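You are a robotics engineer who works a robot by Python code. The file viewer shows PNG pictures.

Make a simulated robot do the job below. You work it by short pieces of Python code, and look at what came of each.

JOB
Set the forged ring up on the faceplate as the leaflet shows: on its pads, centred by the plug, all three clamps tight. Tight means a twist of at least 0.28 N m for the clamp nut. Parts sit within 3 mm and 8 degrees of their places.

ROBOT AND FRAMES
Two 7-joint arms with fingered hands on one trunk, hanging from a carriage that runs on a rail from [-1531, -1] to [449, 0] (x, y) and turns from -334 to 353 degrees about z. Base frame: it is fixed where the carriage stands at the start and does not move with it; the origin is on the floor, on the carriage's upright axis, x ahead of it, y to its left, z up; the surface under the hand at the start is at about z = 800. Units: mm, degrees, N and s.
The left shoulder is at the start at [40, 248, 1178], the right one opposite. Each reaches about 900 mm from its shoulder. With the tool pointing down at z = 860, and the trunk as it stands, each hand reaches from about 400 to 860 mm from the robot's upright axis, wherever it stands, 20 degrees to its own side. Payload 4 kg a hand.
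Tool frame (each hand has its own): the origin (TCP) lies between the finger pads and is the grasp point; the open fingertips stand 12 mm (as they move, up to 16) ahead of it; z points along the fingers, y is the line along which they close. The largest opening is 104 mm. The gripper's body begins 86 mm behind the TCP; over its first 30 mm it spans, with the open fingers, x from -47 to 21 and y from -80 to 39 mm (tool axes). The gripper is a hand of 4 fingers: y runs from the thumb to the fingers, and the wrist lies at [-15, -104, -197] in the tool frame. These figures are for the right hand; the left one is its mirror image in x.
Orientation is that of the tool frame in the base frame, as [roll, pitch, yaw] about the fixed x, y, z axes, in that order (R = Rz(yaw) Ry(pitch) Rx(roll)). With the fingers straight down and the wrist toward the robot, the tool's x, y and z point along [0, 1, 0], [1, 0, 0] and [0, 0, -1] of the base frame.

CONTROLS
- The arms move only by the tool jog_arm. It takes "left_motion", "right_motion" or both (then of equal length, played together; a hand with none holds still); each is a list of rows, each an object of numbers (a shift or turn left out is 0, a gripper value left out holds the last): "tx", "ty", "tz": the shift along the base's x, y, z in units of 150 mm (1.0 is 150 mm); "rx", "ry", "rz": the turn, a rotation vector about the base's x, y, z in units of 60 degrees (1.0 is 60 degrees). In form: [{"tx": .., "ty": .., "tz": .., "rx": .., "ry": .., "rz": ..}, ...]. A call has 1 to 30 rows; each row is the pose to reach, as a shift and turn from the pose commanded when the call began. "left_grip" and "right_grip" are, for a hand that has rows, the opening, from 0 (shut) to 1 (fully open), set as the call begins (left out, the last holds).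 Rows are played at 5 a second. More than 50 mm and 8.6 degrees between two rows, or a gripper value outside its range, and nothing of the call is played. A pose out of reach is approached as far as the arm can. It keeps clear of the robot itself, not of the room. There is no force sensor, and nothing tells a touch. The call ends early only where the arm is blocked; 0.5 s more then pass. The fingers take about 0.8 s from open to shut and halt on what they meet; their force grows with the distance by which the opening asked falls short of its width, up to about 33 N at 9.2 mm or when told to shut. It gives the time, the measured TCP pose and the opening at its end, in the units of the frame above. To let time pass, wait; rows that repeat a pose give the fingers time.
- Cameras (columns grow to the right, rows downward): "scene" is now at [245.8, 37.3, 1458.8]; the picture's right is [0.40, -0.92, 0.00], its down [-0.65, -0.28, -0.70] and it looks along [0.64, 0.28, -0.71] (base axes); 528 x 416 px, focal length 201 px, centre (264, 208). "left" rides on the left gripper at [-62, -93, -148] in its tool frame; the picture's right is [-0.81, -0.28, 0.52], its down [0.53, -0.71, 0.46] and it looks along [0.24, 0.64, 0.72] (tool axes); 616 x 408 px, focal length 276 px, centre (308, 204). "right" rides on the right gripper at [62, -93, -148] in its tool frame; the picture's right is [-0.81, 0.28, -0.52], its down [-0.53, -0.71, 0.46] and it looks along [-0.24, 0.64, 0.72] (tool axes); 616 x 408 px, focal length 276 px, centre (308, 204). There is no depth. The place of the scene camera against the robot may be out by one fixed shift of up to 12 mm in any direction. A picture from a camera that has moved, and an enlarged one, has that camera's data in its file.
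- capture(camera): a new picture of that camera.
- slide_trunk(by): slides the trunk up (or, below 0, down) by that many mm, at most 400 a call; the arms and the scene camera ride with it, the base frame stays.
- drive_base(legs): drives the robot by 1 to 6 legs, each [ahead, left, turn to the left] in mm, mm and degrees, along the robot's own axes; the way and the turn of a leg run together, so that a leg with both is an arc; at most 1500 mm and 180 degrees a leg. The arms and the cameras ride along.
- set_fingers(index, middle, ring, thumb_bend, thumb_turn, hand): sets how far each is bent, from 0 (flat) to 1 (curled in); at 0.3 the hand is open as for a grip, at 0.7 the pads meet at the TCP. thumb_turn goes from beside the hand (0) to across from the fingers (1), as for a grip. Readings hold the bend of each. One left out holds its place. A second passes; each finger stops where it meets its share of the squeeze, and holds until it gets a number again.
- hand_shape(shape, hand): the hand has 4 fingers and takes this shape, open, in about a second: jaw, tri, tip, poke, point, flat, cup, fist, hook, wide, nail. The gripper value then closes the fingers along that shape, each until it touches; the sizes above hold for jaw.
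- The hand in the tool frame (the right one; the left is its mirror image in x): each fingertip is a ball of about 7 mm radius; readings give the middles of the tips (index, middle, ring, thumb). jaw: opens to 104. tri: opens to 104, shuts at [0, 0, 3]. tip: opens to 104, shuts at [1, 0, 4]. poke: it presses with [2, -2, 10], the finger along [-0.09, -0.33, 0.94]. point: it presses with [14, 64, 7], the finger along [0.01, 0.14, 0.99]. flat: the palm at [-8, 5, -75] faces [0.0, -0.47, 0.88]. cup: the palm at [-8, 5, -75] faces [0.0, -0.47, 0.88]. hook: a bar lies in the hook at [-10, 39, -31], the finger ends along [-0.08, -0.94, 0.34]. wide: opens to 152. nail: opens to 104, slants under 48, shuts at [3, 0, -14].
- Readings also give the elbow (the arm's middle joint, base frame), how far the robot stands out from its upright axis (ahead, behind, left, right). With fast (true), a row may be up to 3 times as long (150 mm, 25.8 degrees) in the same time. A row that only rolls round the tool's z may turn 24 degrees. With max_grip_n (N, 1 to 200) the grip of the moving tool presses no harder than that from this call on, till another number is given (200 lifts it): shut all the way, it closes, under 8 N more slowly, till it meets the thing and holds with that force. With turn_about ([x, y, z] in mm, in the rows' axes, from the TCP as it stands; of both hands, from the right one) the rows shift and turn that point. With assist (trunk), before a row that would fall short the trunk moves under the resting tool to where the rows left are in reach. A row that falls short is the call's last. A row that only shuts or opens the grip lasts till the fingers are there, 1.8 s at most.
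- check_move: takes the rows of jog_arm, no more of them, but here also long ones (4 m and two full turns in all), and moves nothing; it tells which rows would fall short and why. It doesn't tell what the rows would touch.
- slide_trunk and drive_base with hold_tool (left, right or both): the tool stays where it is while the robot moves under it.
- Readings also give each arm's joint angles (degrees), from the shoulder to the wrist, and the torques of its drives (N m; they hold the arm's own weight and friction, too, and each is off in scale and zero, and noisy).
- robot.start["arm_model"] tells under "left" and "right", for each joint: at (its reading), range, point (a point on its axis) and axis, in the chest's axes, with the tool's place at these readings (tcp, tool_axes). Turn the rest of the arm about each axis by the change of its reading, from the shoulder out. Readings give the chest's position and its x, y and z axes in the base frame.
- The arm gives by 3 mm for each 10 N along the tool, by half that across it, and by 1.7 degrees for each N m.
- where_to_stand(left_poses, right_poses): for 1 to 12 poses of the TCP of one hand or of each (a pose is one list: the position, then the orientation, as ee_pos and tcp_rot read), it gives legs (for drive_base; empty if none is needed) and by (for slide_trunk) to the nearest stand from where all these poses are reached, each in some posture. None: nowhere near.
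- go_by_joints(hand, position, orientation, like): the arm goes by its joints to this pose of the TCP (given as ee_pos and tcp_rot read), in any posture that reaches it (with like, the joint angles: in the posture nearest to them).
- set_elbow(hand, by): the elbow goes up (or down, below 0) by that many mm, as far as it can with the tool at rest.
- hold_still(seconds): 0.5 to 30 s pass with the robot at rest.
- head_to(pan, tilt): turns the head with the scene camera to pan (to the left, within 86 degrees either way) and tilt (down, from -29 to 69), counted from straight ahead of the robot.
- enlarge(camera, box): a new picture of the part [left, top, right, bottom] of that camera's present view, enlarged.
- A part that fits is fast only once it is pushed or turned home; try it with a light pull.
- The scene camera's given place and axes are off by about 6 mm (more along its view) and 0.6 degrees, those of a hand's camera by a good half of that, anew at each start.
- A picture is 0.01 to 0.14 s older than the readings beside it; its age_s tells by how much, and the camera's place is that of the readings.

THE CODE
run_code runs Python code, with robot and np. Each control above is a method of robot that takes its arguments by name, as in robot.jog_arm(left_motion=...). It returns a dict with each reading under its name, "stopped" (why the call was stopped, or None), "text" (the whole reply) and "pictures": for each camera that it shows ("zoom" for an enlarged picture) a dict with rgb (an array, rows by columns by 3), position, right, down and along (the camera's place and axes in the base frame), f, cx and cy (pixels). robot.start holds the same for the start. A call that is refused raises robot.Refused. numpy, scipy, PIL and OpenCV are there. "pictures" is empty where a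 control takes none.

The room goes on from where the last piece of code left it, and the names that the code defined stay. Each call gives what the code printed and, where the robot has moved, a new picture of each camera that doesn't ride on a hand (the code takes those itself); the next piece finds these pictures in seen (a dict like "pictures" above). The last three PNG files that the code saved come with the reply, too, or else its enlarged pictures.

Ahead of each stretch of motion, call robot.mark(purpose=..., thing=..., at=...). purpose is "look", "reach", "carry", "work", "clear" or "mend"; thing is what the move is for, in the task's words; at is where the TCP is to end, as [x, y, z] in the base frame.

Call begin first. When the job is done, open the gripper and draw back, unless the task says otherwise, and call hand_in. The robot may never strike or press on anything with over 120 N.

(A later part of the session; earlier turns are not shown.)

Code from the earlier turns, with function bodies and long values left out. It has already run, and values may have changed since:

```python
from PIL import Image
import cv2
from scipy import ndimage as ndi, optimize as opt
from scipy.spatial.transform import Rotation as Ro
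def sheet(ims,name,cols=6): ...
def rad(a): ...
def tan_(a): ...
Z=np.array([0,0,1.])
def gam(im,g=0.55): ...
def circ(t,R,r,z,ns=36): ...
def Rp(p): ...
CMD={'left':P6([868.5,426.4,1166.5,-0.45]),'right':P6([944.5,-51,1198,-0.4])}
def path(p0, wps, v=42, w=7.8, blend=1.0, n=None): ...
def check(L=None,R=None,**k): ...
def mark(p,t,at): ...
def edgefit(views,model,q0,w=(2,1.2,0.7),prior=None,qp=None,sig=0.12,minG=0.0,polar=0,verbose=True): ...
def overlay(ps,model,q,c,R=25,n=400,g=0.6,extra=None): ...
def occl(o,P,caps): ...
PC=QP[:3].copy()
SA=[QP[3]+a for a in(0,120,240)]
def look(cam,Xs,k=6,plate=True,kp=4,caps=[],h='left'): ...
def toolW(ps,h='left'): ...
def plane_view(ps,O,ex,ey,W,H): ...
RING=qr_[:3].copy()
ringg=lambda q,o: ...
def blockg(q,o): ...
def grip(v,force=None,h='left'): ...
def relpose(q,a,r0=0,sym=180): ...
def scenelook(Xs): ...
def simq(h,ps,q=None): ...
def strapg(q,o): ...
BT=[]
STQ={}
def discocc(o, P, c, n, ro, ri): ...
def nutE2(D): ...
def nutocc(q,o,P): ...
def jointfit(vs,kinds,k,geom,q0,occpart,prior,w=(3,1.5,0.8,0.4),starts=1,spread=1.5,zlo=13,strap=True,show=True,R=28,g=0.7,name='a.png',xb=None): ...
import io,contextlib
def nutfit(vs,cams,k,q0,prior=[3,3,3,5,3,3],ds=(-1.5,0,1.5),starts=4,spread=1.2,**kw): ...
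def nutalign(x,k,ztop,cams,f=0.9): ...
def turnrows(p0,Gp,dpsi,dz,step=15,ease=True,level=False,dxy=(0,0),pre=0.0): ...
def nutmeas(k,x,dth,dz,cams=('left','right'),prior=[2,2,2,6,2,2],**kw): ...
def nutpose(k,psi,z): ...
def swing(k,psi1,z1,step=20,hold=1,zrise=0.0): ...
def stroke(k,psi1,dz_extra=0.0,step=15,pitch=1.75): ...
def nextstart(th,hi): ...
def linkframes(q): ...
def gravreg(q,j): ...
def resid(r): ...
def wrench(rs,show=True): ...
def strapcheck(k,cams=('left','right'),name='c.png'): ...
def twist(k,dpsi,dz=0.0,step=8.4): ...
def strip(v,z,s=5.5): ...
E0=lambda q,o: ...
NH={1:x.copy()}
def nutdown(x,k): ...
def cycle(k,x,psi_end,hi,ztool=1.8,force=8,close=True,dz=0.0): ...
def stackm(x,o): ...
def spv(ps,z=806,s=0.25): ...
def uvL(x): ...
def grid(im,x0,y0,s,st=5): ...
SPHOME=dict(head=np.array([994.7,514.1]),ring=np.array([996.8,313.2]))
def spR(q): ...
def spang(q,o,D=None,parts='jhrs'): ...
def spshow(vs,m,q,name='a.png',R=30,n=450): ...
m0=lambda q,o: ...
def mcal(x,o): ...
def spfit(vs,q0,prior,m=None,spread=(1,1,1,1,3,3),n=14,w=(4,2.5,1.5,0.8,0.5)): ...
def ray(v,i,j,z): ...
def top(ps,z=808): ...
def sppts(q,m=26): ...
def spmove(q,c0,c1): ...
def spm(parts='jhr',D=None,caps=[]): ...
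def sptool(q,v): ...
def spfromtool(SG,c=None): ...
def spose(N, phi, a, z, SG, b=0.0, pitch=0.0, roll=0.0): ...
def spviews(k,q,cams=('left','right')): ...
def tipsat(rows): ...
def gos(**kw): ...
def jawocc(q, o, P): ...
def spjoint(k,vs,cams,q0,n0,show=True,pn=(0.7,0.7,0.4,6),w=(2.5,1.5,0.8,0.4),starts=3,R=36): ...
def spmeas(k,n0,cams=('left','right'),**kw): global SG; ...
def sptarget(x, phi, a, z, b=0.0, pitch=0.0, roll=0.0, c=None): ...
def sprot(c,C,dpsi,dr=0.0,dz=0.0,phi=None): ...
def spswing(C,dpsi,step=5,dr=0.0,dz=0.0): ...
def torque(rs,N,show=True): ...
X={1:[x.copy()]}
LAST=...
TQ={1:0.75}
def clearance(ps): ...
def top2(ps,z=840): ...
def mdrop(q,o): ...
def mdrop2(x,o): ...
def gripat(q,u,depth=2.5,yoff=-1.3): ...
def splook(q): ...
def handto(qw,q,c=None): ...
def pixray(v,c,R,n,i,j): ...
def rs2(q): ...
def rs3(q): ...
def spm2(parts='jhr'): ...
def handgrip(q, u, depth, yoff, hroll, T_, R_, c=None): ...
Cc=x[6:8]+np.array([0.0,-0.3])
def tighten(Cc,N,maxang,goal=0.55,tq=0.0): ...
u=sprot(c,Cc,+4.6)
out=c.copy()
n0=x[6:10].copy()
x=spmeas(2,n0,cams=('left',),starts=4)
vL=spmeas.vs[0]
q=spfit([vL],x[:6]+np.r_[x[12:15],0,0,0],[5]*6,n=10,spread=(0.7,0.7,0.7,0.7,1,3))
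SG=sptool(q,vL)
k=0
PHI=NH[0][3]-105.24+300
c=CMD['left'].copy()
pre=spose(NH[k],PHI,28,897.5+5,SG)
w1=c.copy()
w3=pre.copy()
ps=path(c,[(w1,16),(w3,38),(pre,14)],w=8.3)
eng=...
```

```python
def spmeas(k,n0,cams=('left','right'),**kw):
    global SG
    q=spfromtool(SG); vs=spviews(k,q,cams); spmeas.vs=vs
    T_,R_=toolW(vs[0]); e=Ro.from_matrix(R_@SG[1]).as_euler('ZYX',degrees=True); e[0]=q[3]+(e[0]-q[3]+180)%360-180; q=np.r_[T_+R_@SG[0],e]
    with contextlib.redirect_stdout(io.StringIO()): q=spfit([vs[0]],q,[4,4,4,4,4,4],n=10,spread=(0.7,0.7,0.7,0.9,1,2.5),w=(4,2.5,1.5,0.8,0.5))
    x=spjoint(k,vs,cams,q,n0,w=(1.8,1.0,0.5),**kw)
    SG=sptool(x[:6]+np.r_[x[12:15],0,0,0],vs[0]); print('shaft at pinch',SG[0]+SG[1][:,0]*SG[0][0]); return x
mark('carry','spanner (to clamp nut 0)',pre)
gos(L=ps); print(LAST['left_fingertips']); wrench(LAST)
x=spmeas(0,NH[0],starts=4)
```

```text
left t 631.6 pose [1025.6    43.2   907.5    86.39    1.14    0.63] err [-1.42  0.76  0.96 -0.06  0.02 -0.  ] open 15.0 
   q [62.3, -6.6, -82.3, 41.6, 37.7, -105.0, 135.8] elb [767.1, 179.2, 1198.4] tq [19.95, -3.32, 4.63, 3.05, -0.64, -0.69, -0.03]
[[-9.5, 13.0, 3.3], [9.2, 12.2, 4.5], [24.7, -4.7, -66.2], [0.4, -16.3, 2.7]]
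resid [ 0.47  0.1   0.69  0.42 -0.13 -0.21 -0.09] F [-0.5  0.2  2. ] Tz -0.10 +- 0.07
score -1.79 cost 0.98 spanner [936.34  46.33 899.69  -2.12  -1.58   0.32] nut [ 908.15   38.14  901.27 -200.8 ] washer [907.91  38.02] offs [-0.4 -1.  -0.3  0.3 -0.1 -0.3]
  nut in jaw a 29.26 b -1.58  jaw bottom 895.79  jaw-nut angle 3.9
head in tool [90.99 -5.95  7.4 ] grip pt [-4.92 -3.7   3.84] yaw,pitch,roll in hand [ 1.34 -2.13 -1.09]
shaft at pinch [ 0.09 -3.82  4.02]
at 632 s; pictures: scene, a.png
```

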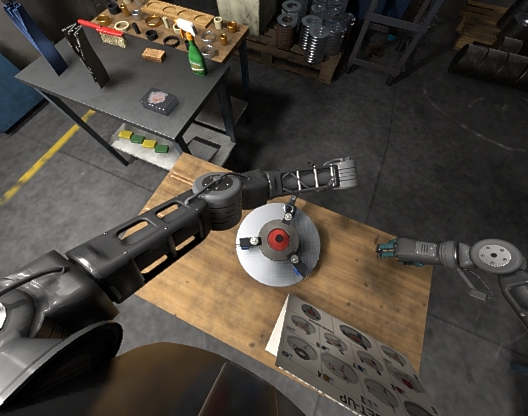

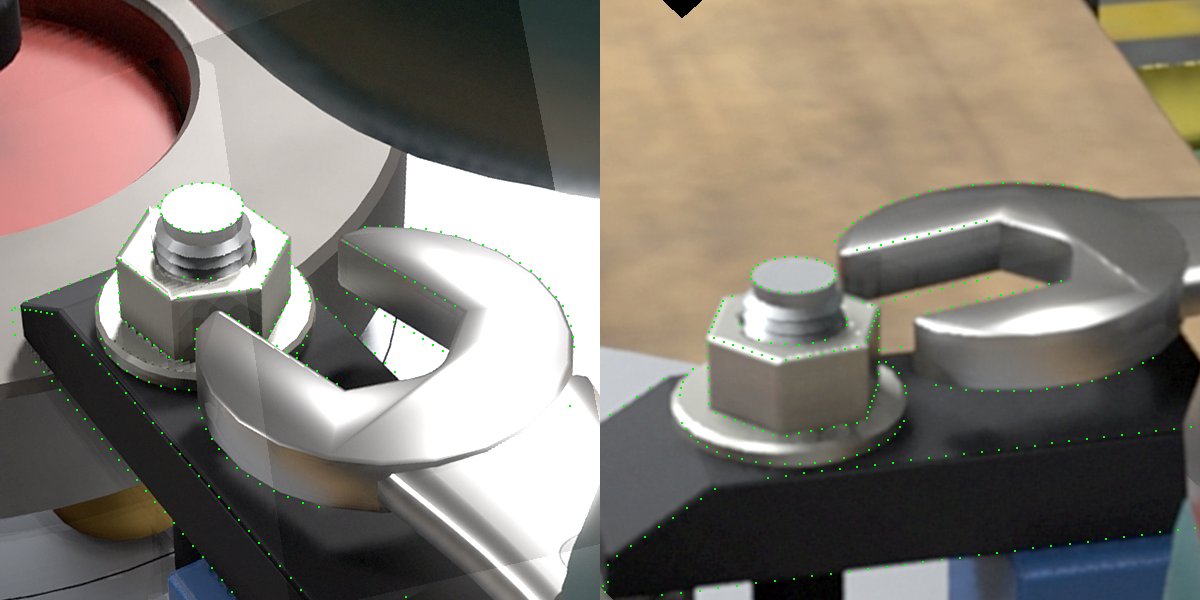

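```python
X[0]=[x.copy()]
ph=x[3]-((x[3]+105.24-x[9]+30)%60-30)+0.4
t1=sptarget(x,ph,26,897.8,pitch=0.3); t2=sptarget(x,ph,7.5,897.6,pitch=0.3)
print(CMD['left'],t1,t2)
mark('work','clamp nut 0 (slide the spanner on)',t2)
ps=np.array([CMD['left']+(t1-CMD['left'])*0.5,t1,t1+(t2-t1)*0.08]+[t1+(t2-t1)*f for f in(0.3,0.55,0.8,1)])
r=check(L=ps); assert 'every row is in reach' in r['text']
gos(L=ps); print(LAST['left_fingertips']); wrench(LAST)
x=spmeas(0,x[6:10])
```

```text
[1027.02   42.44  906.54   86.45    1.13    0.63] [1024.24   33.03  901.54   82.91    1.03    2.46] [1006.     29.95  901.43   82.91    1.03    2.46]
{'left': 7} every row is in reach
left fingertips at the last pose, as now bent (base frame): [[1016.0, 41.0, 897.0], [999.0, 44.0, 898.0], [983.0, 27.0, 968.0], [1004.0, 13.0, 898.0]]
left t 633.5 pose [1006.5    29.    900.5    82.98    1.11    2.48] err [ 0.5  -0.95 -0.93  0.07  0.08  0.02] open 15.3 
   q [62.0, -5.5, -85.2, 46.5, 40.6, -106.1, 136.1] elb [768.1, 182.4, 1192.9] tq [20.61, -4.15, 5.25, 2.37, -0.59, -0.55, 0.05]
[[-9.5, 13.0, 3.3], [9.2, 12.2, 4.5], [24.7, -4.7, -66.2], [0.4, -16.3, 2.7]]
resid [ 1.57 -0.65  0.83 -0.15 -0.12 -0.04 -0.01] F [ 0.3 -0.5  2.4] Tz -0.00 +- 0.07
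score -1.80 cost 0.99 spanner [916.49  39.25 897.37  -6.48   0.56  -0.56] nut [ 908.12   37.84  901.16 -201.36] washer [908.04  37.52] offs [-0.4 -0.6 -0.1  0.3 -0.  -0.2]
  nut in jaw a 8.53 b -0.15  jaw bottom 893.47  jaw-nut angle 0.1
head in tool [91.14 -4.17  7.08] grip pt [-4.81 -3.58  3.91] yaw,pitch,roll in hand [ 0.35 -1.89 -1.52]
shaft at pinch [ 0.05 -3.61  4.07]
at 634 s; pictures: scene, a.png
```

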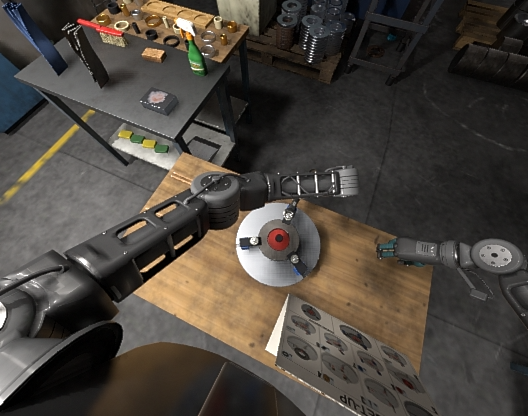

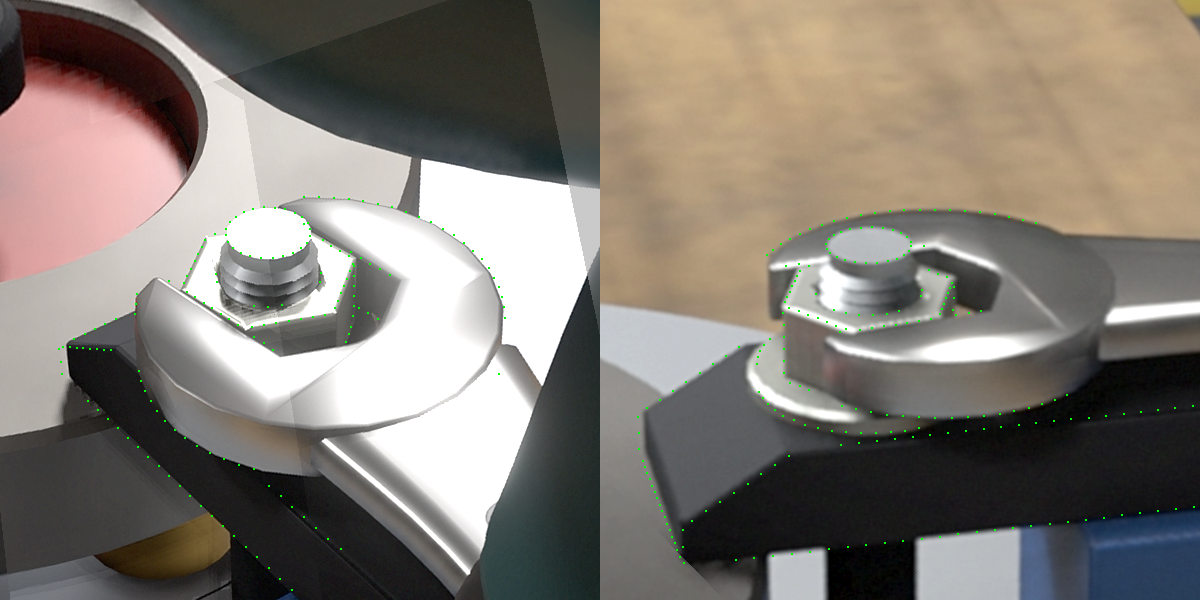

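```python
X[0].append(x.copy())
qs=strapcheck(0,('left','right'))
T_,R_=toolW(spmeas.vs[0]); nt=R_.T@(x[6:9]+x[12:15]-T_); C1=(CMD['left'][:3]+Rp(CMD['left'])@nt)[:2]; print(C1,x[6:8])
assert abs(qs[3])<6 and np.linalg.norm(qs[:2]-(PC+88*rad(SA[0]))[:2])<2.6
Cc=(C1+x[6:8])/2
mark('work','clamp nut 0 (tighten with the spanner)',sprot(CMD['left'],Cc,-65))
gos(L=spswing(Cc,-22,step=7.6,dr=1.5),quiet=True); tq=torque(LAST,x[6:8])
tot,o=(0,[]) if tq>0.55 else tighten(Cc,x[6:8],45,tq=tq)
n0=x[6:10].copy(); n0[3]-=tot+22-3
x=spmeas(0,n0); X[0].append(x.copy())
```

```text
r 88.95 side 0.59 z 40.00 dth 0.3 lean_r 0.0 lean_t 0.0
cost 0.57
[906.46  35.79] [908.12  37.84]
F tang(cw) 1.9  out 1.8  up 2.1  Tz 0.04  ->  F*L 0.19 N m
20 t 636.0 open 14.5 [-0.5  2.9 -0.9] [[-9.5, 13.0, 3.3], [9.2, 14.4, 4.5]] [-0.9, -17.1, 2.7] F tang(cw) 3.8  out 0.3  up 1.3  Tz 0.05  ->  F*L 0.37 N m
28 t 636.9 open 14.5 [-0.3  1.  -0.4] [[-10.0, 14.0, 3.6], [9.2, 14.4, 4.5]] [-0.5, -16.0, 3.4] F tang(cw) 3.9  out 0.9  up 2.0  Tz -0.06  ->  F*L 0.39 N m
36 t 638.0 open 13.1 [0.7 1.1 0.3] [[-9.2, 14.2, 5.0], [9.2, 14.4, 4.5]] [0.1, -16.1, 3.2] F tang(cw) 5.4  out 0.8  up 2.0  Tz -0.11  ->  F*L 0.54 N m
44 t 638.8 open 13.0 [3.  2.7 0.3] [[-9.2, 14.2, 5.0], [9.2, 14.4, 4.5]] [-0.9, -16.0, 3.6] F tang(cw) 4.9  out 0.8  up 0.9  Tz -0.19  ->  F*L 0.49 N m
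score -1.59 cost 0.78 spanner [912.87  30.42 897.36 -70.     0.45  -0.31] nut [ 907.96   37.65  901.08 -262.66] washer [908.85  37.41] offs [ 0.4  0.1 -0.3  0.4 -0.  -0. ]
  nut in jaw a 8.77 b 0.15  jaw bottom 893.46  jaw-nut angle -2.1
head in tool [90.64 -6.7   7.66] grip pt [-5.18 -1.76  4.56] yaw,pitch,roll in hand [ 2.95 -1.85 -1.85]
shaft at pinch [ 0.17 -2.03  4.73]
at 639 s; pictures: scene, c.png, a.png
```

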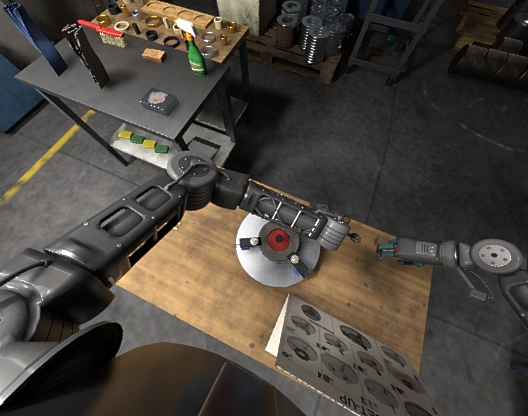

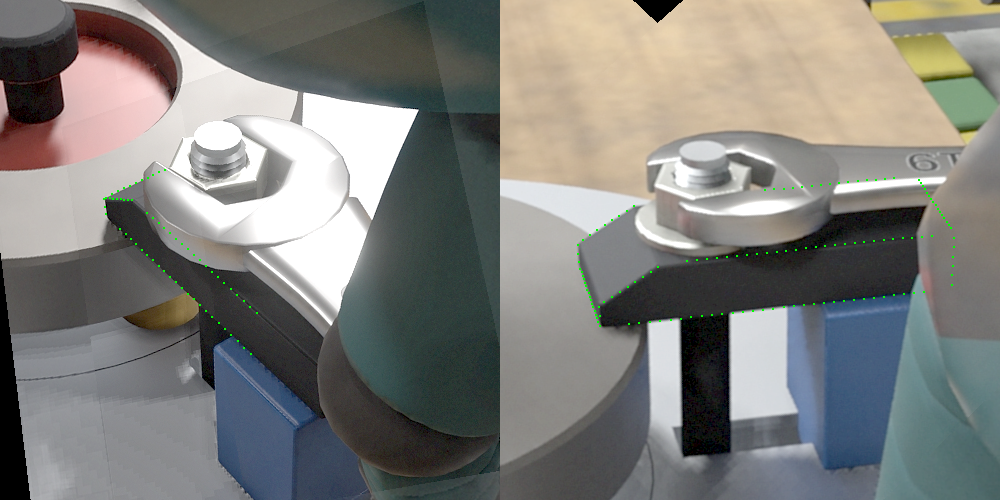

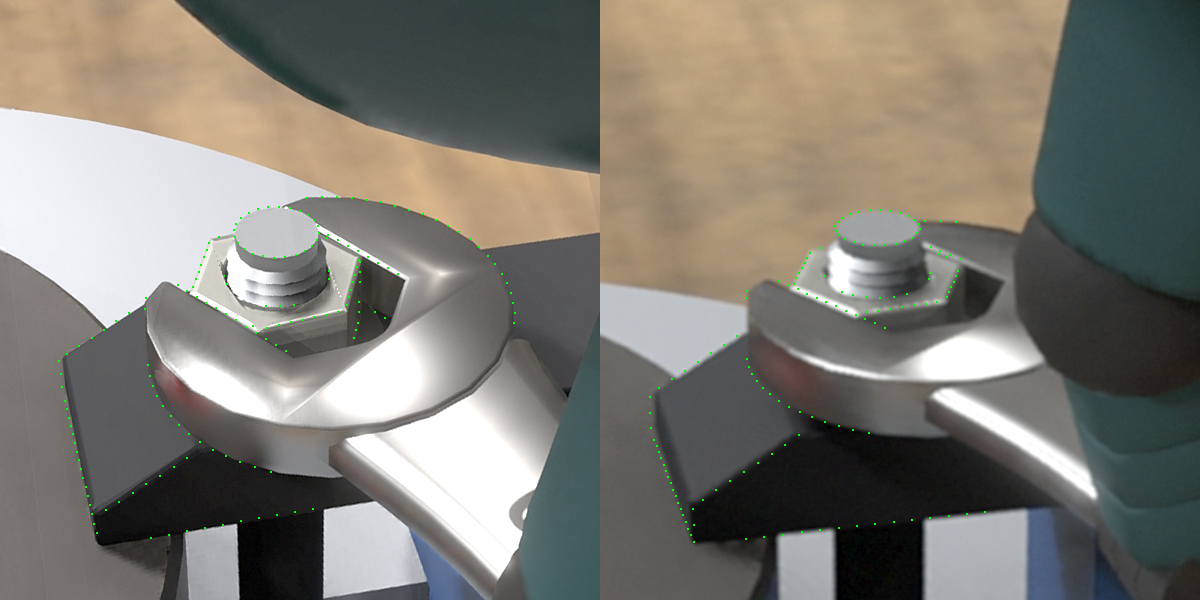

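```python
gos(L=spswing(Cc,-8,step=7.6,dr=1.0)); print(LAST['left_fingertips']); wrench(LAST); tq=torque(LAST,x[6:8])
n0=x[6:10].copy(); n0[3]-=7
x=spmeas(0,n0,cams=('left',)); X[0].append(x.copy())
```

```text
left t 639.8 pose [933.3  -59.7  901.8    8.77   2.75  -0.79] err [ 4.38  2.54  0.37 -0.14  0.1  -0.48] open 14.5 
   q [67.3, 8.0, -104.2, 89.0, 29.0, -83.1, 103.7] elb [781.5, 262.8, 1211.0] tq [14.69, -6.46, 8.32, 4.83, 0.15, 0.67, 0.06]
[[-8.4, 14.0, 5.2], [9.2, 14.4, 4.5], [24.7, -4.7, -66.2], [-0.1, -16.6, 2.6]]
resid [-1.92 -4.09  0.93  2.55  0.8   0.86  0.  ] F [-5.1 -3.6  1.7] Tz -0.03 +- 0.07
F tang(cw) 5.9  out 2.1  up 1.7  Tz -0.03  ->  F*L 0.59 N m
score -1.04 cost 0.89 spanner [911.82  29.42 897.83 -77.52   0.03  -0.14] nut [ 908.14   37.71  900.98 -273.22] washer [908.85  37.41] offs [ 0.5  0.5 -0.8]
  nut in jaw a 9.05 b 0.59  jaw bottom 893.93  jaw-nut angle 0.9
head in tool [90.95 -7.63  8.41] grip pt [-4.78 -1.6   4.35] yaw,pitch,roll in hand [ 3.6  -2.43 -1.75]
shaft at pinch [ 0.26 -1.92  4.56]
at 640 s; pictures: scene, a.png
```

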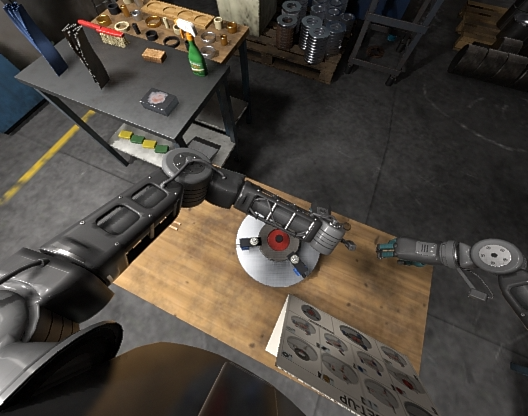

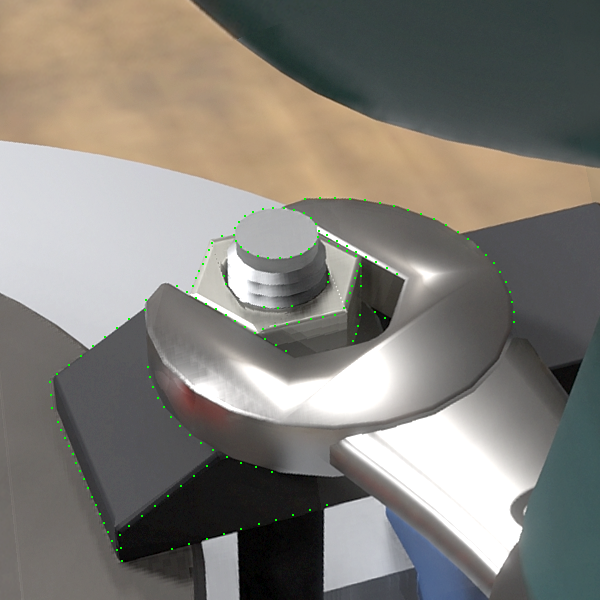

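```python
TQ[0]=0.6
c=CMD['left'].copy()
u=sprot(c,Cc,+4.6); u[:2]+=1.0*rad(u[3])[:2]
out=u.copy(); out[:2]+=20*rad(x[3]+2.5+15.24)[:2]; out[2]+=1.5
mark('clear','clamp nut 0 (slide the spanner off)',out)
gos(L=np.array([c+(u-c)*0.5,u]),quiet=True); tq=torque(LAST,x[6:8])
assert abs(tq)<0.22
gos(L=np.array([u+(out-u)*f for f in(0.15,0.45,0.8,1)])); print(LAST['left_fingertips']); wrench(LAST)
n0=x[6:10].copy(); n0[3]=-270.5
x=spmeas(0,n0,starts=4); X[0].append(x.copy())
```

```text
F tang(cw) 0.3  out 2.1  up 1.7  Tz 0.04  ->  F*L 0.03 N m
left t 641.8 pose [946.8  -77.6  901.7   13.38   2.69  -0.08] err [-1.03 -0.36 -1.23 -0.12  0.02  0.02] open 15.0 
   q [67.0, 3.3, -102.7, 81.5, 31.2, -84.0, 104.5] elb [781.4, 231.8, 1206.9] tq [17.39, -3.26, 7.64, 1.72, -0.86, -0.13, 0.03]
[[-8.7, 12.6, 3.9], [8.8, 12.8, 3.6], [24.7, -4.7, -66.2], [1.0, -16.2, 3.5]]
resid [ 0.39 -0.43  0.44 -0.39 -0.21  0.06 -0.03] F [ 0.8 -0.3  0.4] Tz -0.05 +- 0.07
score -1.60 cost 0.99 spanner [923.67  12.04 898.69 -76.29   0.37  -1.03] nut [ 907.9    37.88  901.19 -270.23] washer [907.37  38.84] offs [ 0.3 -0.1 -0.3  0.4 -0.1 -0.1]
  nut in jaw a 30.27 b -1.32  jaw bottom 894.79  jaw-nut angle -0.8
head in tool [91.52 -3.72  7.71] grip pt [-4.41 -3.5   4.13] yaw,pitch,roll in hand [ 0.13 -2.14 -1.99]
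shaft at pinch [ 0.06 -3.51  4.3 ]
at 642 s; pictures: scene, a.png
```

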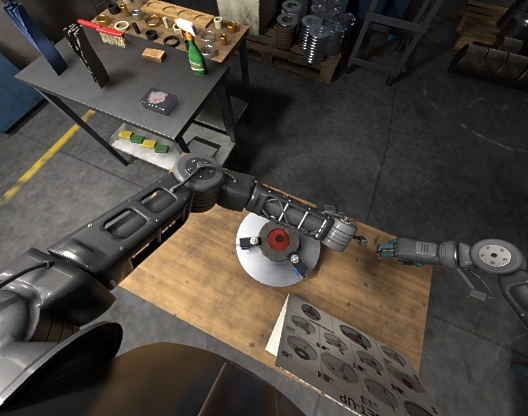

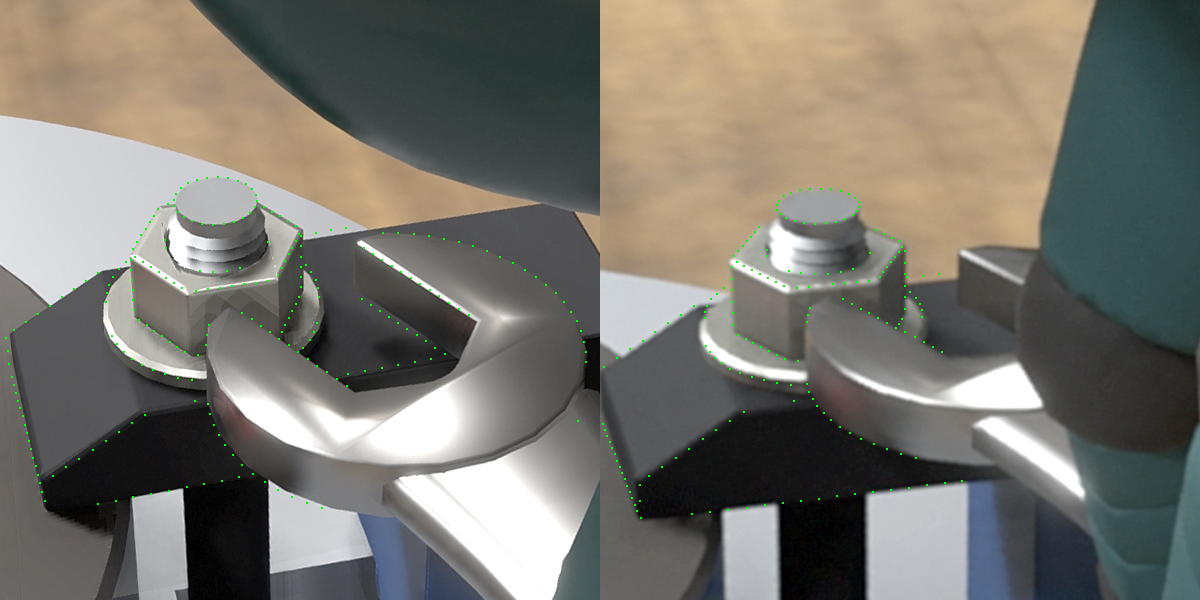

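```python
NH[0][:4]=x[6:10]
c=CMD['left'].copy()
qh=SPHOME['q'].copy(); qh[4]=-0.3; qh[5]=0
Rw=spR(qh)@SG[1].T; Ph=qh[:3]-Rw@SG[0]
s_=opt.least_squares(lambda y: Ro.from_matrix(Rp(np.r_[0,0,0,y])@Rw.T).as_rotvec(),[0,0,0]).x
home=np.r_[Ph,s_]; print(home)
fin=home.copy(); fin[2]=818
w1=c.copy(); w1[2]=924; w1[:2]+=[2,2]
w2=c+(home-c)*0.5; w2[2]=920
w3=home.copy(); w3[2]=845; w3[1]-=12
ps=path(c,[(w1,16),(w2,42),(w3,42),(fin,16)],w=8)
clearance(ps); r=check(L=ps); assert 'every row is in reach' in r['text']
print(simq('left',ps)[-1].round(0))
mark('carry','spanner (back to its place)',home)
gos(L=ps); print(LAST['left_fingertips']); wrench(LAST)
q=spfromtool(SG); vL=look('left',sppts(q),k=6,plate=False); q=spfit([vL],q,[4]*6,n=10,spread=(0.7,0.7,0.7,0.9,1,2.5)); SG=sptool(q,vL); print(toolW(vL)[0])
spshow([vL],spm(),q)
```

```text
[998.97 421.56 808.09   0.5    1.86  -1.97]
[948. -77. 907.  14.   3.  -0.] d nut 13 zmin 896 stand 333
[949. -72. 916.  13.   3.  -0.] d nut 12 zmin 905 stand 341
[952. -50. 923.  13.   3.  -0.] d nut 20 zmin 912 stand 353
[956. -13. 923.  12.   3.  -0.] d nut 33 zmin 912 stand 364
[960.  27. 922.  11.   3.  -0.] d nut 45 zmin 912 stand 374
[963.  66. 922.  10.   2.  -1.] d nut 56 zmin 911 stand 383
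[967. 105. 921.   9.   2.  -1.] d nut 65 zmin 911 stand 999
[971. 144. 920.   8.   2.  -1.] d nut 73 zmin 910 stand 999
[975. 183. 915.   7.   2.  -1.] d nut 81 zmin 905 stand 999
[979. 221. 905.   6.   2.  -1.] d nut 100 zmin 894 stand 999
[983. 258. 893.   5.   2.  -1.] d nut 127 zmin 882 stand 999
[987. 296. 881.   4.   2.  -2.] d nut 158 zmin 870 stand 999
[991. 333. 869.   3.   2.  -2.] d nut 192 zmin 858 stand 999
[995. 371. 857.   2.   2.  -2.] d nut 227 zmin 846 stand 999
[998. 401. 845.   1.   2.  -2.] d nut 255 zmin 834 stand 999
[999. 415. 832.   1.   2.  -2.] d nut 269 zmin 821 stand 999
[999. 420. 822.   1.   2.  -2.] d nut 274 zmin 811 stand 999
[999. 422. 818.   1.   2.  -2.] d nut 275 zmin 807 stand 999
{'left': 18} every row is in reach
left fingertips at the last pose, as now bent (base frame): [[1012.0, 413.0, 814.0], [1012.0, 430.0, 815.0], [992.0, 444.0, 884.0], [982.0, 422.0, 814.0]]
[  68.   60. -114.   81.   23.  -21.   79.    0.  651.  514. 1259.]
left t 645.9 pose [996.8  422.1  817.1    0.47   1.82  -1.98] err [-2.17  0.54 -0.9  -0.03 -0.04 -0.01] open 15.3 
   q [66.6, 60.5, -113.1, 81.3, 21.7, -20.8, 80.3] elb [650.7, 513.7, 1258.1] tq [14.71, 5.19, 7.31, 0.31, -0.38, 0.04, 0.15]
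[[-8.4, 12.9, 4.6], [8.8, 12.8, 3.6], [24.7, -4.7, -66.2], [-0.8, -16.6, 3.0]]
resid [ 1.35  0.7   0.92  0.37 -0.22 -0.07  0.09] F [-0.7  0.2  3.7] Tz 0.06 +- 0.06
score 2.86 cost 0.99 [991.08 513.09 810.71 -87.26  -0.88   0.88] [0.11 0.09 0.12 0.07 0.1  0.22]
score 2.25 cost 1.16 [991.3  513.76 817.53 -87.62   0.66   0.28] [0.12 0.11 0.14 0.07 0.1  0.23]
score 2.09 cost 1.17 [993.79 513.56 815.97 -88.17   0.43   0.88] [0.14 0.1  0.16 0.08 0.11 0.25]
head in tool [90.58 -6.62  8.73] grip pt [-5.25 -3.05  4.38] yaw,pitch,roll in hand [ 2.13 -2.6  -1.38]
[998.49 422.35 816.83]
at 646 s; pictures: scene, a.png
```

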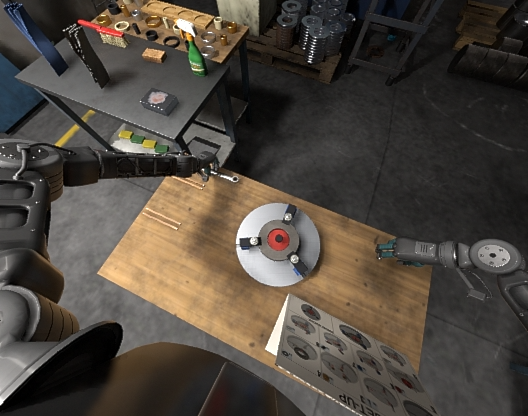

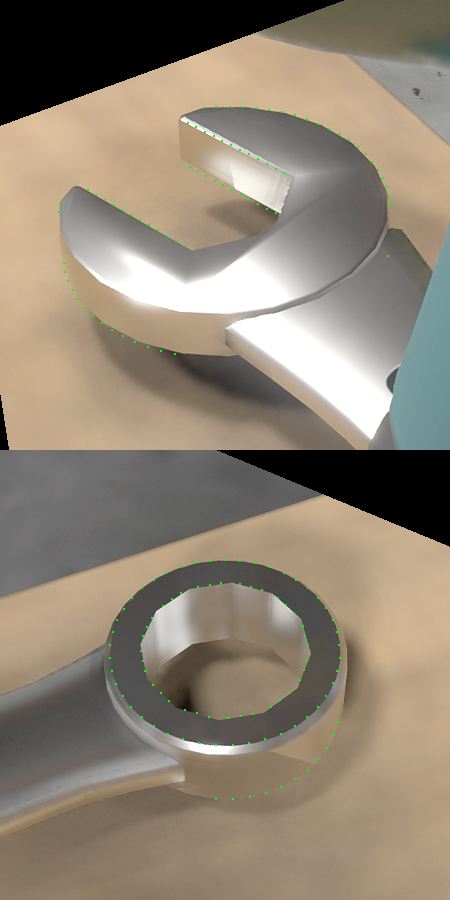

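```python
c=CMD['left'].copy(); t=c.copy(); t[2]-=5.5; t[3]-=1.8
gos(L=np.array([c+(t-c)*f for f in(0.4,0.8,1)])); wrench(LAST)
mark('clear','spanner',[900,420,950])
grip(30/104,200); wrench(LAST)
q=SPHOME['q'].copy(); vL=look('left',sppts(q),k=6,plate=False); q=spfit([vL],q,[5]*6,n=10,spread=(1,1,0.7,0.9,0.5,1.5)); sptool(q,vL); print('home was',SPHOME['q'])
spshow([vL],spm(),q)
```

```text
left t 647.0 pose [998.1  421.1  812.9   -1.23   1.66  -2.04] err [-0.87 -0.46  0.4   0.07 -0.2  -0.06] open 15.2 
   q [66.4, 59.9, -113.4, 80.1, 21.6, -18.8, 79.2] elb [654.8, 513.4, 1257.4] tq [14.35, 3.83, 6.88, -0.16, -0.2, 0.08, 0.06]
resid [ 0.89 -0.68  0.56 -0.04 -0.06 -0.04  0.  ] F [ 1.6 -0.1 -0.3] Tz 0.01 +- 0.06
left t 648.3 pose [998.2  421.   813.    -1.43   1.65  -2.04] err [-0.77 -0.56  0.5  -0.13 -0.21 -0.07] open 33.1 
   q [66.3, 59.9, -113.4, 80.1, 21.6, -18.9, 79.3] elb [654.8, 513.4, 1257.4] tq [14.09, 4.71, 5.78, -0.08, -0.09, 0.13, 0.02]
[[-8.9, 22.3, 3.9], [7.9, 22.0, 4.0], [24.3, -6.7, -55.6], [0.1, -24.6, 2.6]]
resid [ 0.65  0.18 -0.53  0.04  0.05  0.01 -0.04] F [-1.2  0.1  1.1] Tz -0.03 +- 0.06
score 3.15 cost 0.42 [997.27 512.28 801.97 -90.63  -0.34   0.27] [0.1  0.08 0.12 0.06 0.09 0.19]
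score 3.15 cost 0.42 [997.27 512.28 801.97 -90.63  -0.34   0.27] [0.1  0.08 0.12 0.06 0.09 0.19]
score 3.15 cost 0.42 [997.27 512.28 801.97 -90.63  -0.34   0.27] [0.1  0.08 0.12 0.06 0.09 0.19]
head in tool [90.46 -3.81 12.36] grip pt [-5.47 -2.94  8.94] yaw,pitch,roll in hand [ 0.52 -2.04 -1.89]
home was [994.67 513.26 803.2  -89.41  -0.34   0.09]
at 648 s; pictures: scene, a.png
```

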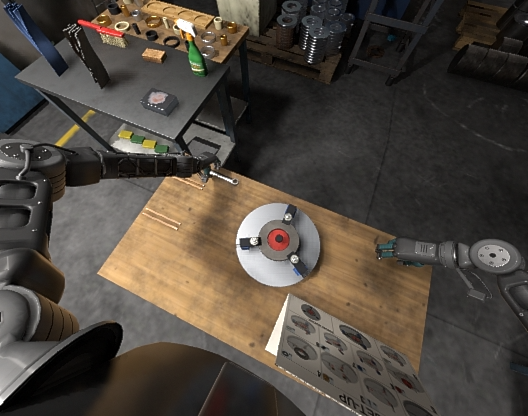

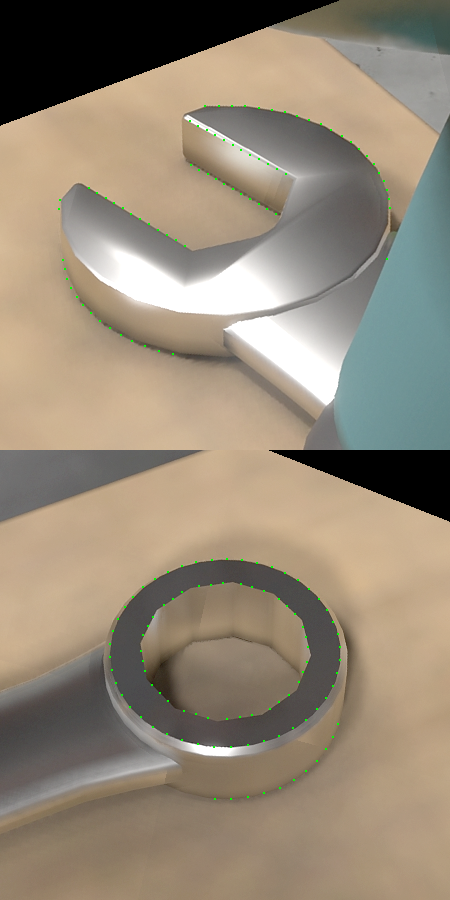

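```python
c=CMD['left'].copy(); t=c.copy(); t[2]+=45; t[0]-=2
e=np.r_[880,420,960,-10,0,0]
mark('clear','spanner',e)
ps=path(c,[(t,18),(e,40)])
n=int(np.argmax(ps[:,2]>845))+1
gos(L=ps[:n],quiet=True); gos(L=ps[n:],lg=1.0)
```

```text
left t 651.0 pose [877.9  420.1  960.1  -10.    -0.02  -0.1 ] err [-2.1   0.1   0.1  -0.   -0.02 -0.1 ] open 96.3 
   q [86.7, 93.4, -118.5, 117.4, 50.7, -28.4, 35.8] elb [493.7, 573.1, 1331.0] tq [6.57, 0.78, 7.73, 1.37, -0.06, 0.48, 0.02]
at 651 s; pictures: scene
```

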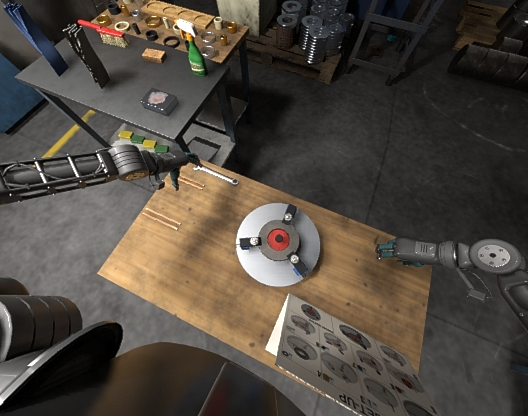

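```python
XA=np.array([[PC[0]+dx,PC[1]+dy,zz] for dx in range(-150,151,50) for dy in range(-150,151,50) for zz in(835,905)],float)
vS=scenelook(XA); vR=look('right',XA,k=6,h='right',kp=6)
VV=[vS,vR]
def fitpart(geom,q0,prior,occ=None,w=(2.5,1.5,0.8,0.5)):
    cch={}
    def m(q,o):
        P,Tn,N,use=geom(q,o); key=tuple(np.round(o))
        if key not in cch: cch[key]=np.ones(len(P),bool) if occ is None else occ(o,P)
        return P,Tn,N,use&cch[key]
    q=edgefit(VV,m,q0,w=w,prior=prior,verbose=False); return q,m
for j in range(3):
    w_=np.r_[BT[j][:2],PC[2]+57]
    oc=lambda o,P: occl(o,P,[(w_+Z*4,w_+Z*8,12)])&~discocc(o,P,w_,Z*1.,14.5,0)&~discocc(o,P,w_-Z*2.8,Z*1.,14.5,0)
    q,m=fitpart(strapg,STQ[j],[2,2,1,5,1,1],oc); print('strap',j,end=' '); relpose(q,SA[j],sym=360)
    sc=[(q[:3]+Z*7+rad(SA[j])*u,q[:3]+Z*7+rad(SA[j])*(u+1),15) for u in range(-25,50,8)]
    oc2=lambda o,P: occl(o,P,sc+[(np.r_[PC[:2],860]+rad(a)*55,np.r_[PC[:2],861]+rad(a)*55,20) for a in range(0,360,15)])&(P[:,2]>PC[2])
    qb,m=fitpart(blockg,np.r_[PC+rad(SA[j])*124.5,SA[j],0,0],[3,3,.3,4,.3,.3],oc2); print('  block',end=' '); relpose(qb,SA[j])
    xn,m=fitpart(stackm,np.r_[NH[j][:4],BT[j][2],NH[j][:2],PC[2]+57],[1,1,1,8,1,1,1,1],w=(1.5,0.8,0.5)); print('  nut',xn.round(2),'r %.1f side %.1f'%((xn[:2]-PC[:2])@rad(SA[j])[:2],(xn[:2]-PC[:2])@tan_(SA[j])[:2]),'was',NH[j][3].round(1))
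cl=[(STQ[j][:3]+Z*7+rad(SA[j])*u,STQ[j][:3]+Z*7+rad(SA[j])*(u+1),18) for u in range(-25,50,8) for j in range(3)]
q,m=fitpart(ringg,np.r_[RING,0,0,0],[2,2,1,.01,1,1],lambda o,P:occl(o,P,cl)); print('ring',(q[:3]-PC).round(2),q[4:].round(2))
s=0.36
A=gam(plane_view(vS,[PC[0]+170,PC[1]+170,870],[0,-s,0],[-s,0,0],940,940),0.7)
B=overlay(vR,None,None,PC+Z*30,R=160,n=940,g=0.7)
sheet([A,B],'a.png',2)
```

```text
plate scene [819.94  36.1  833.37   0.16   0.03   0.07] cost 0.18 sd [0.18 0.14 0.44 0.09 0.14 0.13] n 144
plate right [816.47  36.42 835.01   0.27   0.13  -0.08] cost 0.31 sd [0.08 0.23 0.18 0.05 0.04 0.04] n 281
strap 0 r 88.96 side 0.68 z 39.70 dth 0.5 lean_r 0.4 lean_t 0.7
  block r 125.45 side -0.02 z -0.18 dth -0.4 lean_r -0.2 lean_t 0.1
  nut [ 908.26   37.48  901.14 -269.18  907.41  907.44   37.62  893.23] r 88.4 side 0.6 was -270.2
strap 1 r 88.66 side -0.01 z 39.31 dth -0.4 lean_r -0.5 lean_t 0.1
  block r 124.49 side -0.65 z -0.05 dth -0.5 lean_r 0.1 lean_t 0.1
  nut [ 775.33  113.51  901.04 -131.71  907.36  775.8   113.3   891.68] r 88.9 side -0.2 was -130.4
strap 2 r 87.79 side -0.53 z 39.83 dth -0.1 lean_r -0.2 lean_t -0.6
  block r 124.52 side 0.21 z 0.30 dth -0.0 lean_r -0.4 lean_t -0.4
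  nut [ 775.74  -39.75  901.2  -278.66  907.54  775.43  -39.07  891.71] r 88.2 side -0.3 was -280.5
ring [  60.95 -279.28  -36.65] [-0.27 -0.29]
at 663 s; pictures: a.png
```

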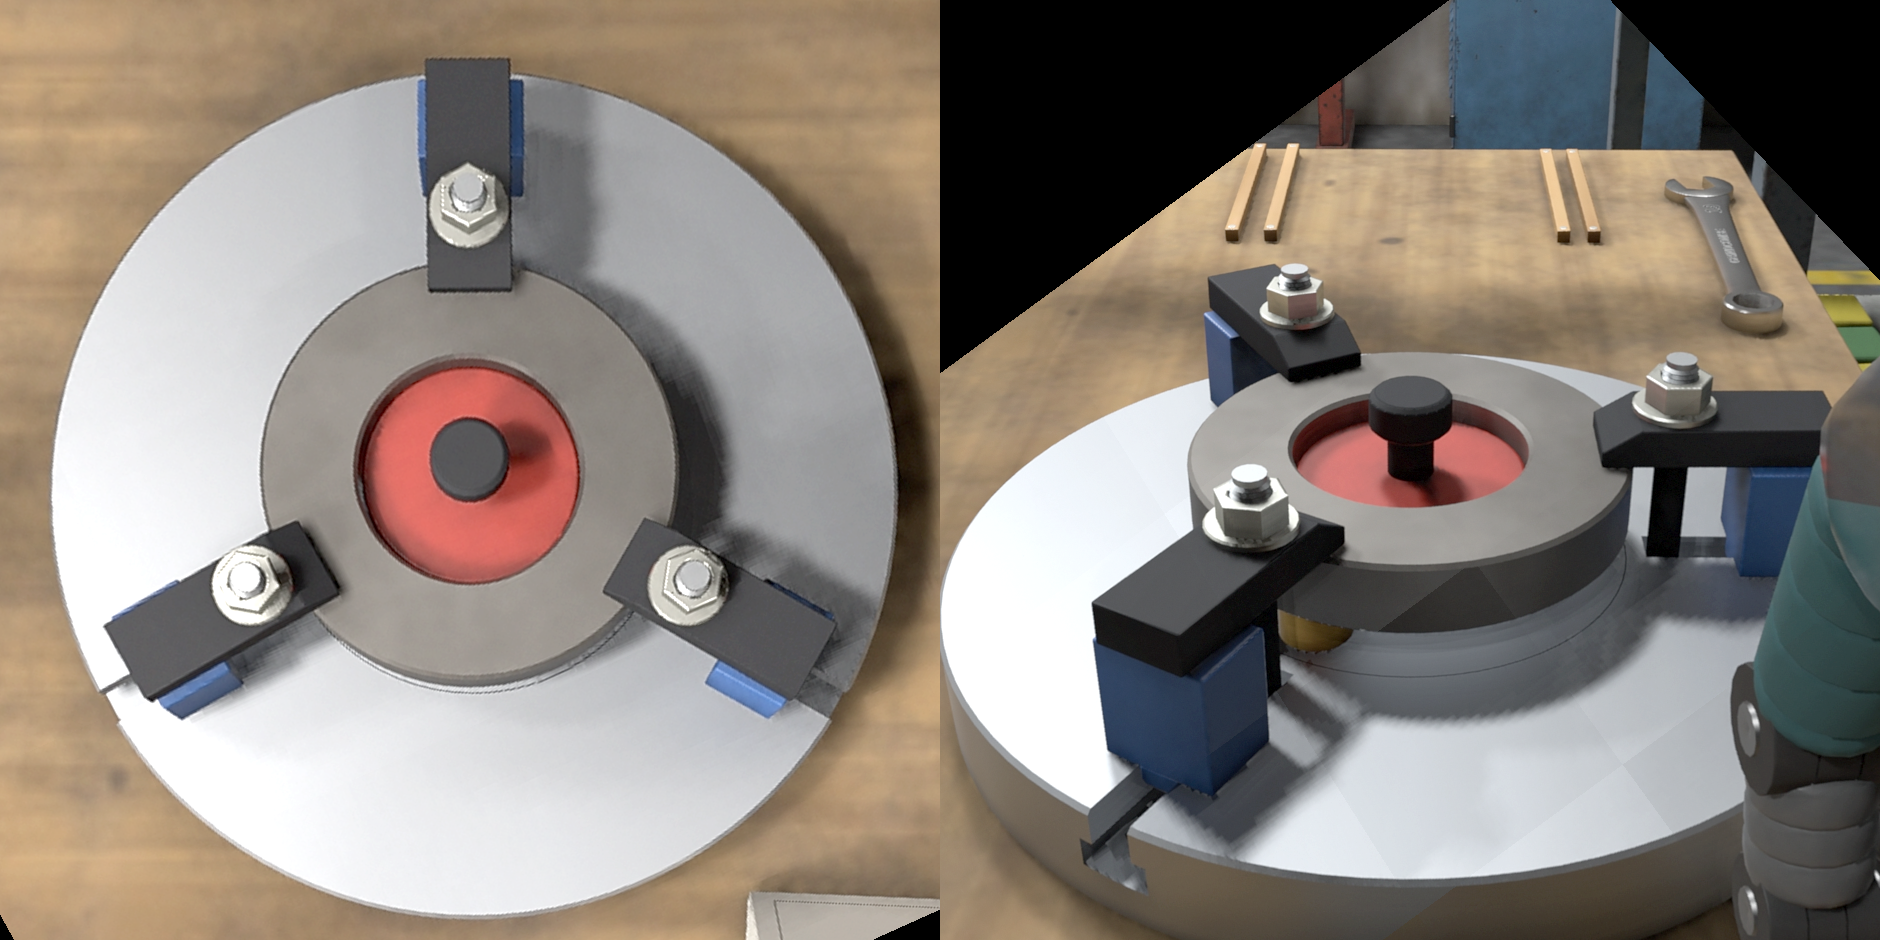

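```python
q,m=fitpart(ringg,np.r_[PC+Z*15,0,0,0],[2,2,1,.01,1,1],lambda o,P:occl(o,P,cl)); print('ring',(q[:3]-PC).round(2),q[4:].round(2),'cost %.2f'%edgefit.cost)
def mk(qq,o):
    c=circ(np.array(qq[:3]),np.eye(3),qq[3],0,30); return c[0],c[1],c[2],np.ones(30,bool)
kq=edgefit(VV,mk,np.r_[PC[:2],896,12.5],w=(2,1.2,0.6),prior=[2,2,2,2],verbose=False); print('plug knob top',(kq[:3]-PC).round(2),kq[3].round(2))
z=robot.enlarge(camera='right',box=[0,0,200,190])['pictures']['zoom']
Image.fromarray(cv2.resize(gam(np.asarray(z['rgb'],np.uint8),0.8),None,fx=1.6,fy=1.6,interpolation=cv2.INTER_CUBIC)).save('a.png')
Image.open('leaf.png').save('b.png')
```

```text
ring [-0.01  1.54 14.19] [ 0.03 -0.02] cost 0.30
plug knob top [-0.12  1.75 58.73] 12.83
at 665 s; pictures: a.png, b.png
```

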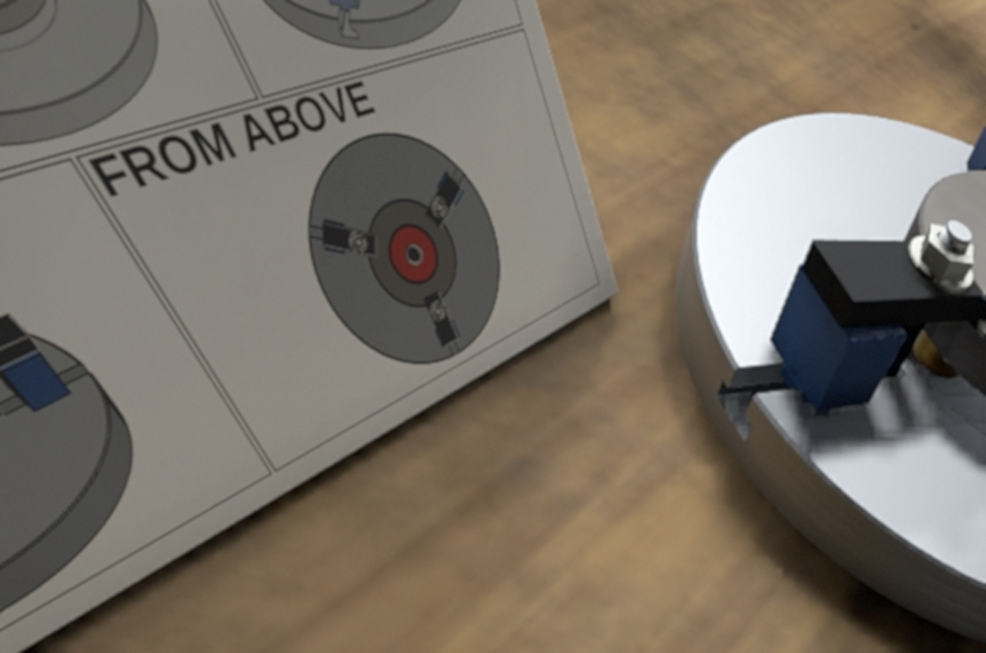

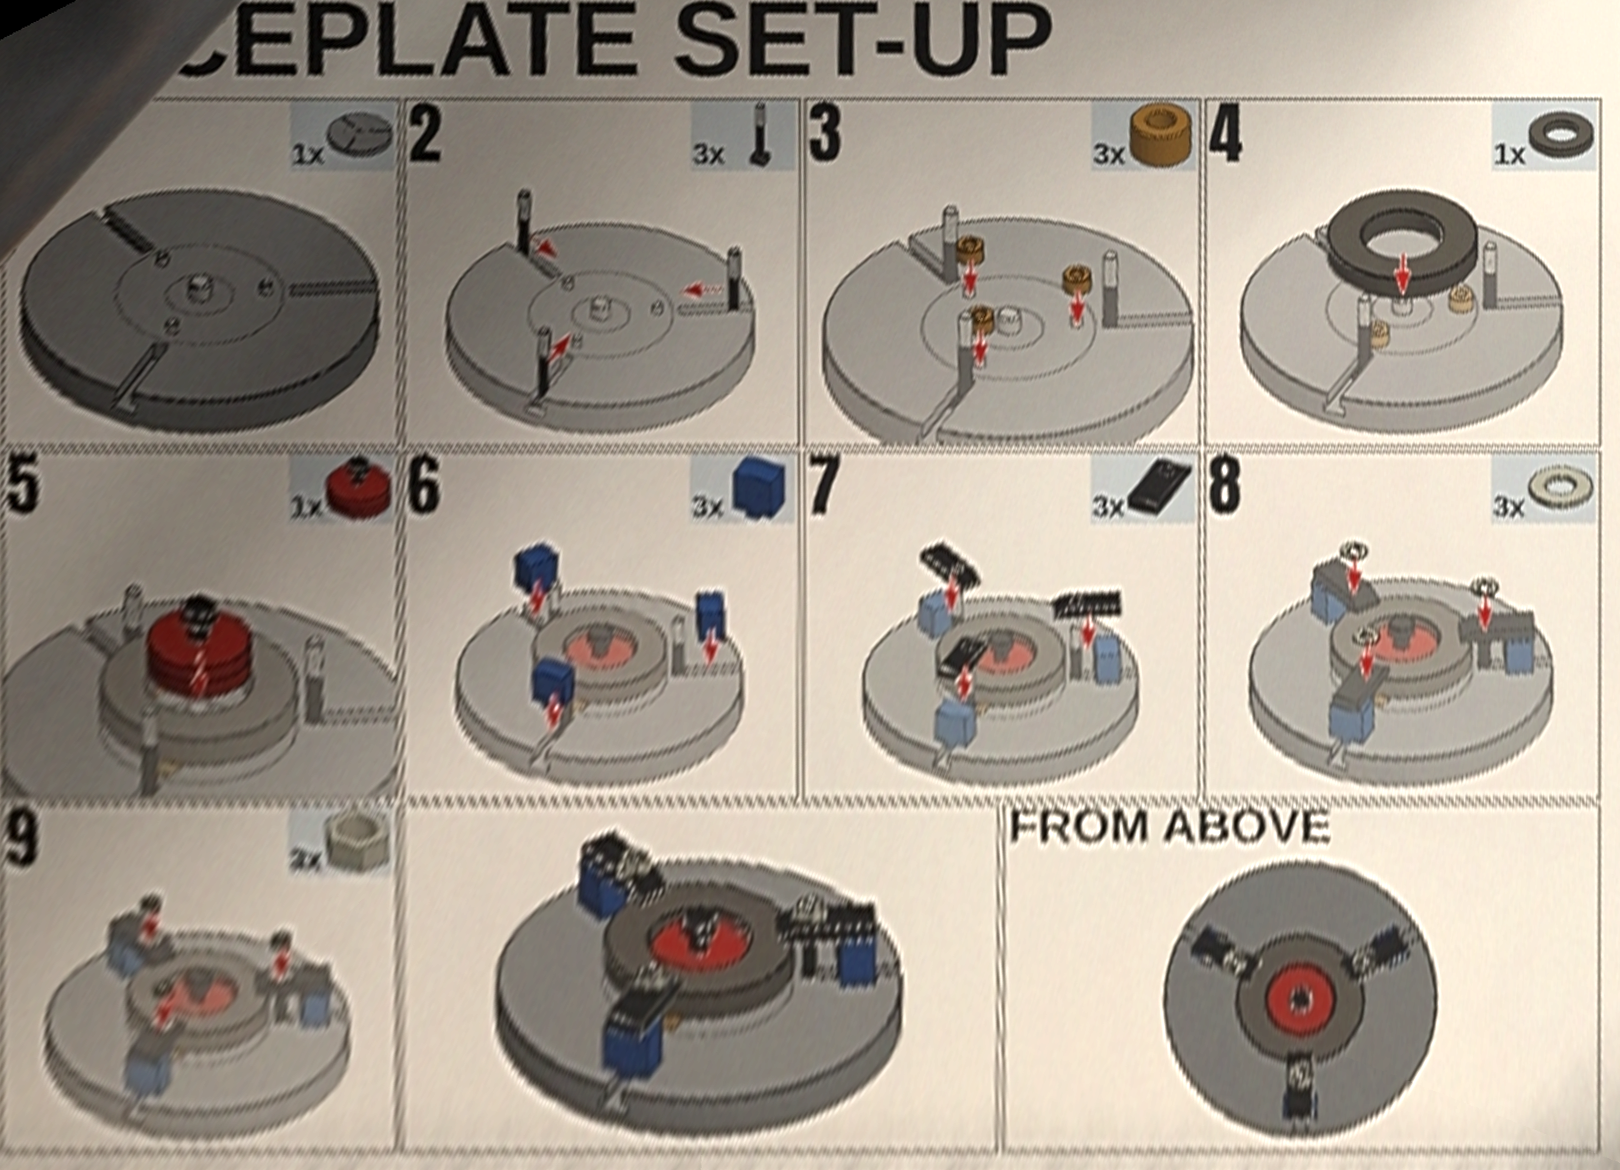

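```python
VV=[vS]
q,m=fitpart(ringg,np.r_[PC+Z*15,0,0,0],[2,2,0.2,.01,0.2,0.2],lambda o,P:occl(o,P,cl)); print('ring from above',(q[:3]-PC).round(2),'cost %.2f'%edgefit.cost)
kq=edgefit(VV,mk,np.r_[PC[:2],896,13],w=(2,1.2,0.6),prior=[2,2,0.2,2],verbose=False); print('plug knob from above',(kq[:3]-PC).round(2))
e=CMD['right'].copy(); e[:3]+=[-10,-35,25]
r=check(R=[e]); assert 'every row is in reach' in r['text']
mark('clear','faceplate',e)
gos(R=[(e,25)],rg=1.0)
print(LAST['left_opening'],LAST['right_opening'])
```

```text
ring from above [-0.3   1.65 14.97] cost 0.21
plug knob from above [-0.62  0.63 60.77]
{'right': 4} every row is in reach
right fingertips at the last pose, as now bent (base frame): [[863.0, -306.0, 985.0], [881.0, -306.0, 985.0], [899.0, -341.0, 1045.0], [875.0, -365.0, 986.0]]
right t 668.2 pose [ 874.9 -333.7  990.4   92.     0.1    0. ] err [-0.1  1.3  0.4  0.   0.1  0. ] open 97.1 
   q [49.2, 74.3, -66.6, 100.3, 114.4, -65.2, -80.0] elb [572.6, -556.9, 1277.9] tq [10.68, 7.57, 8.13, 1.63, 0.64, 0.06, 0.15]
96.3 97.1
at 668 s; pictures: scene
```

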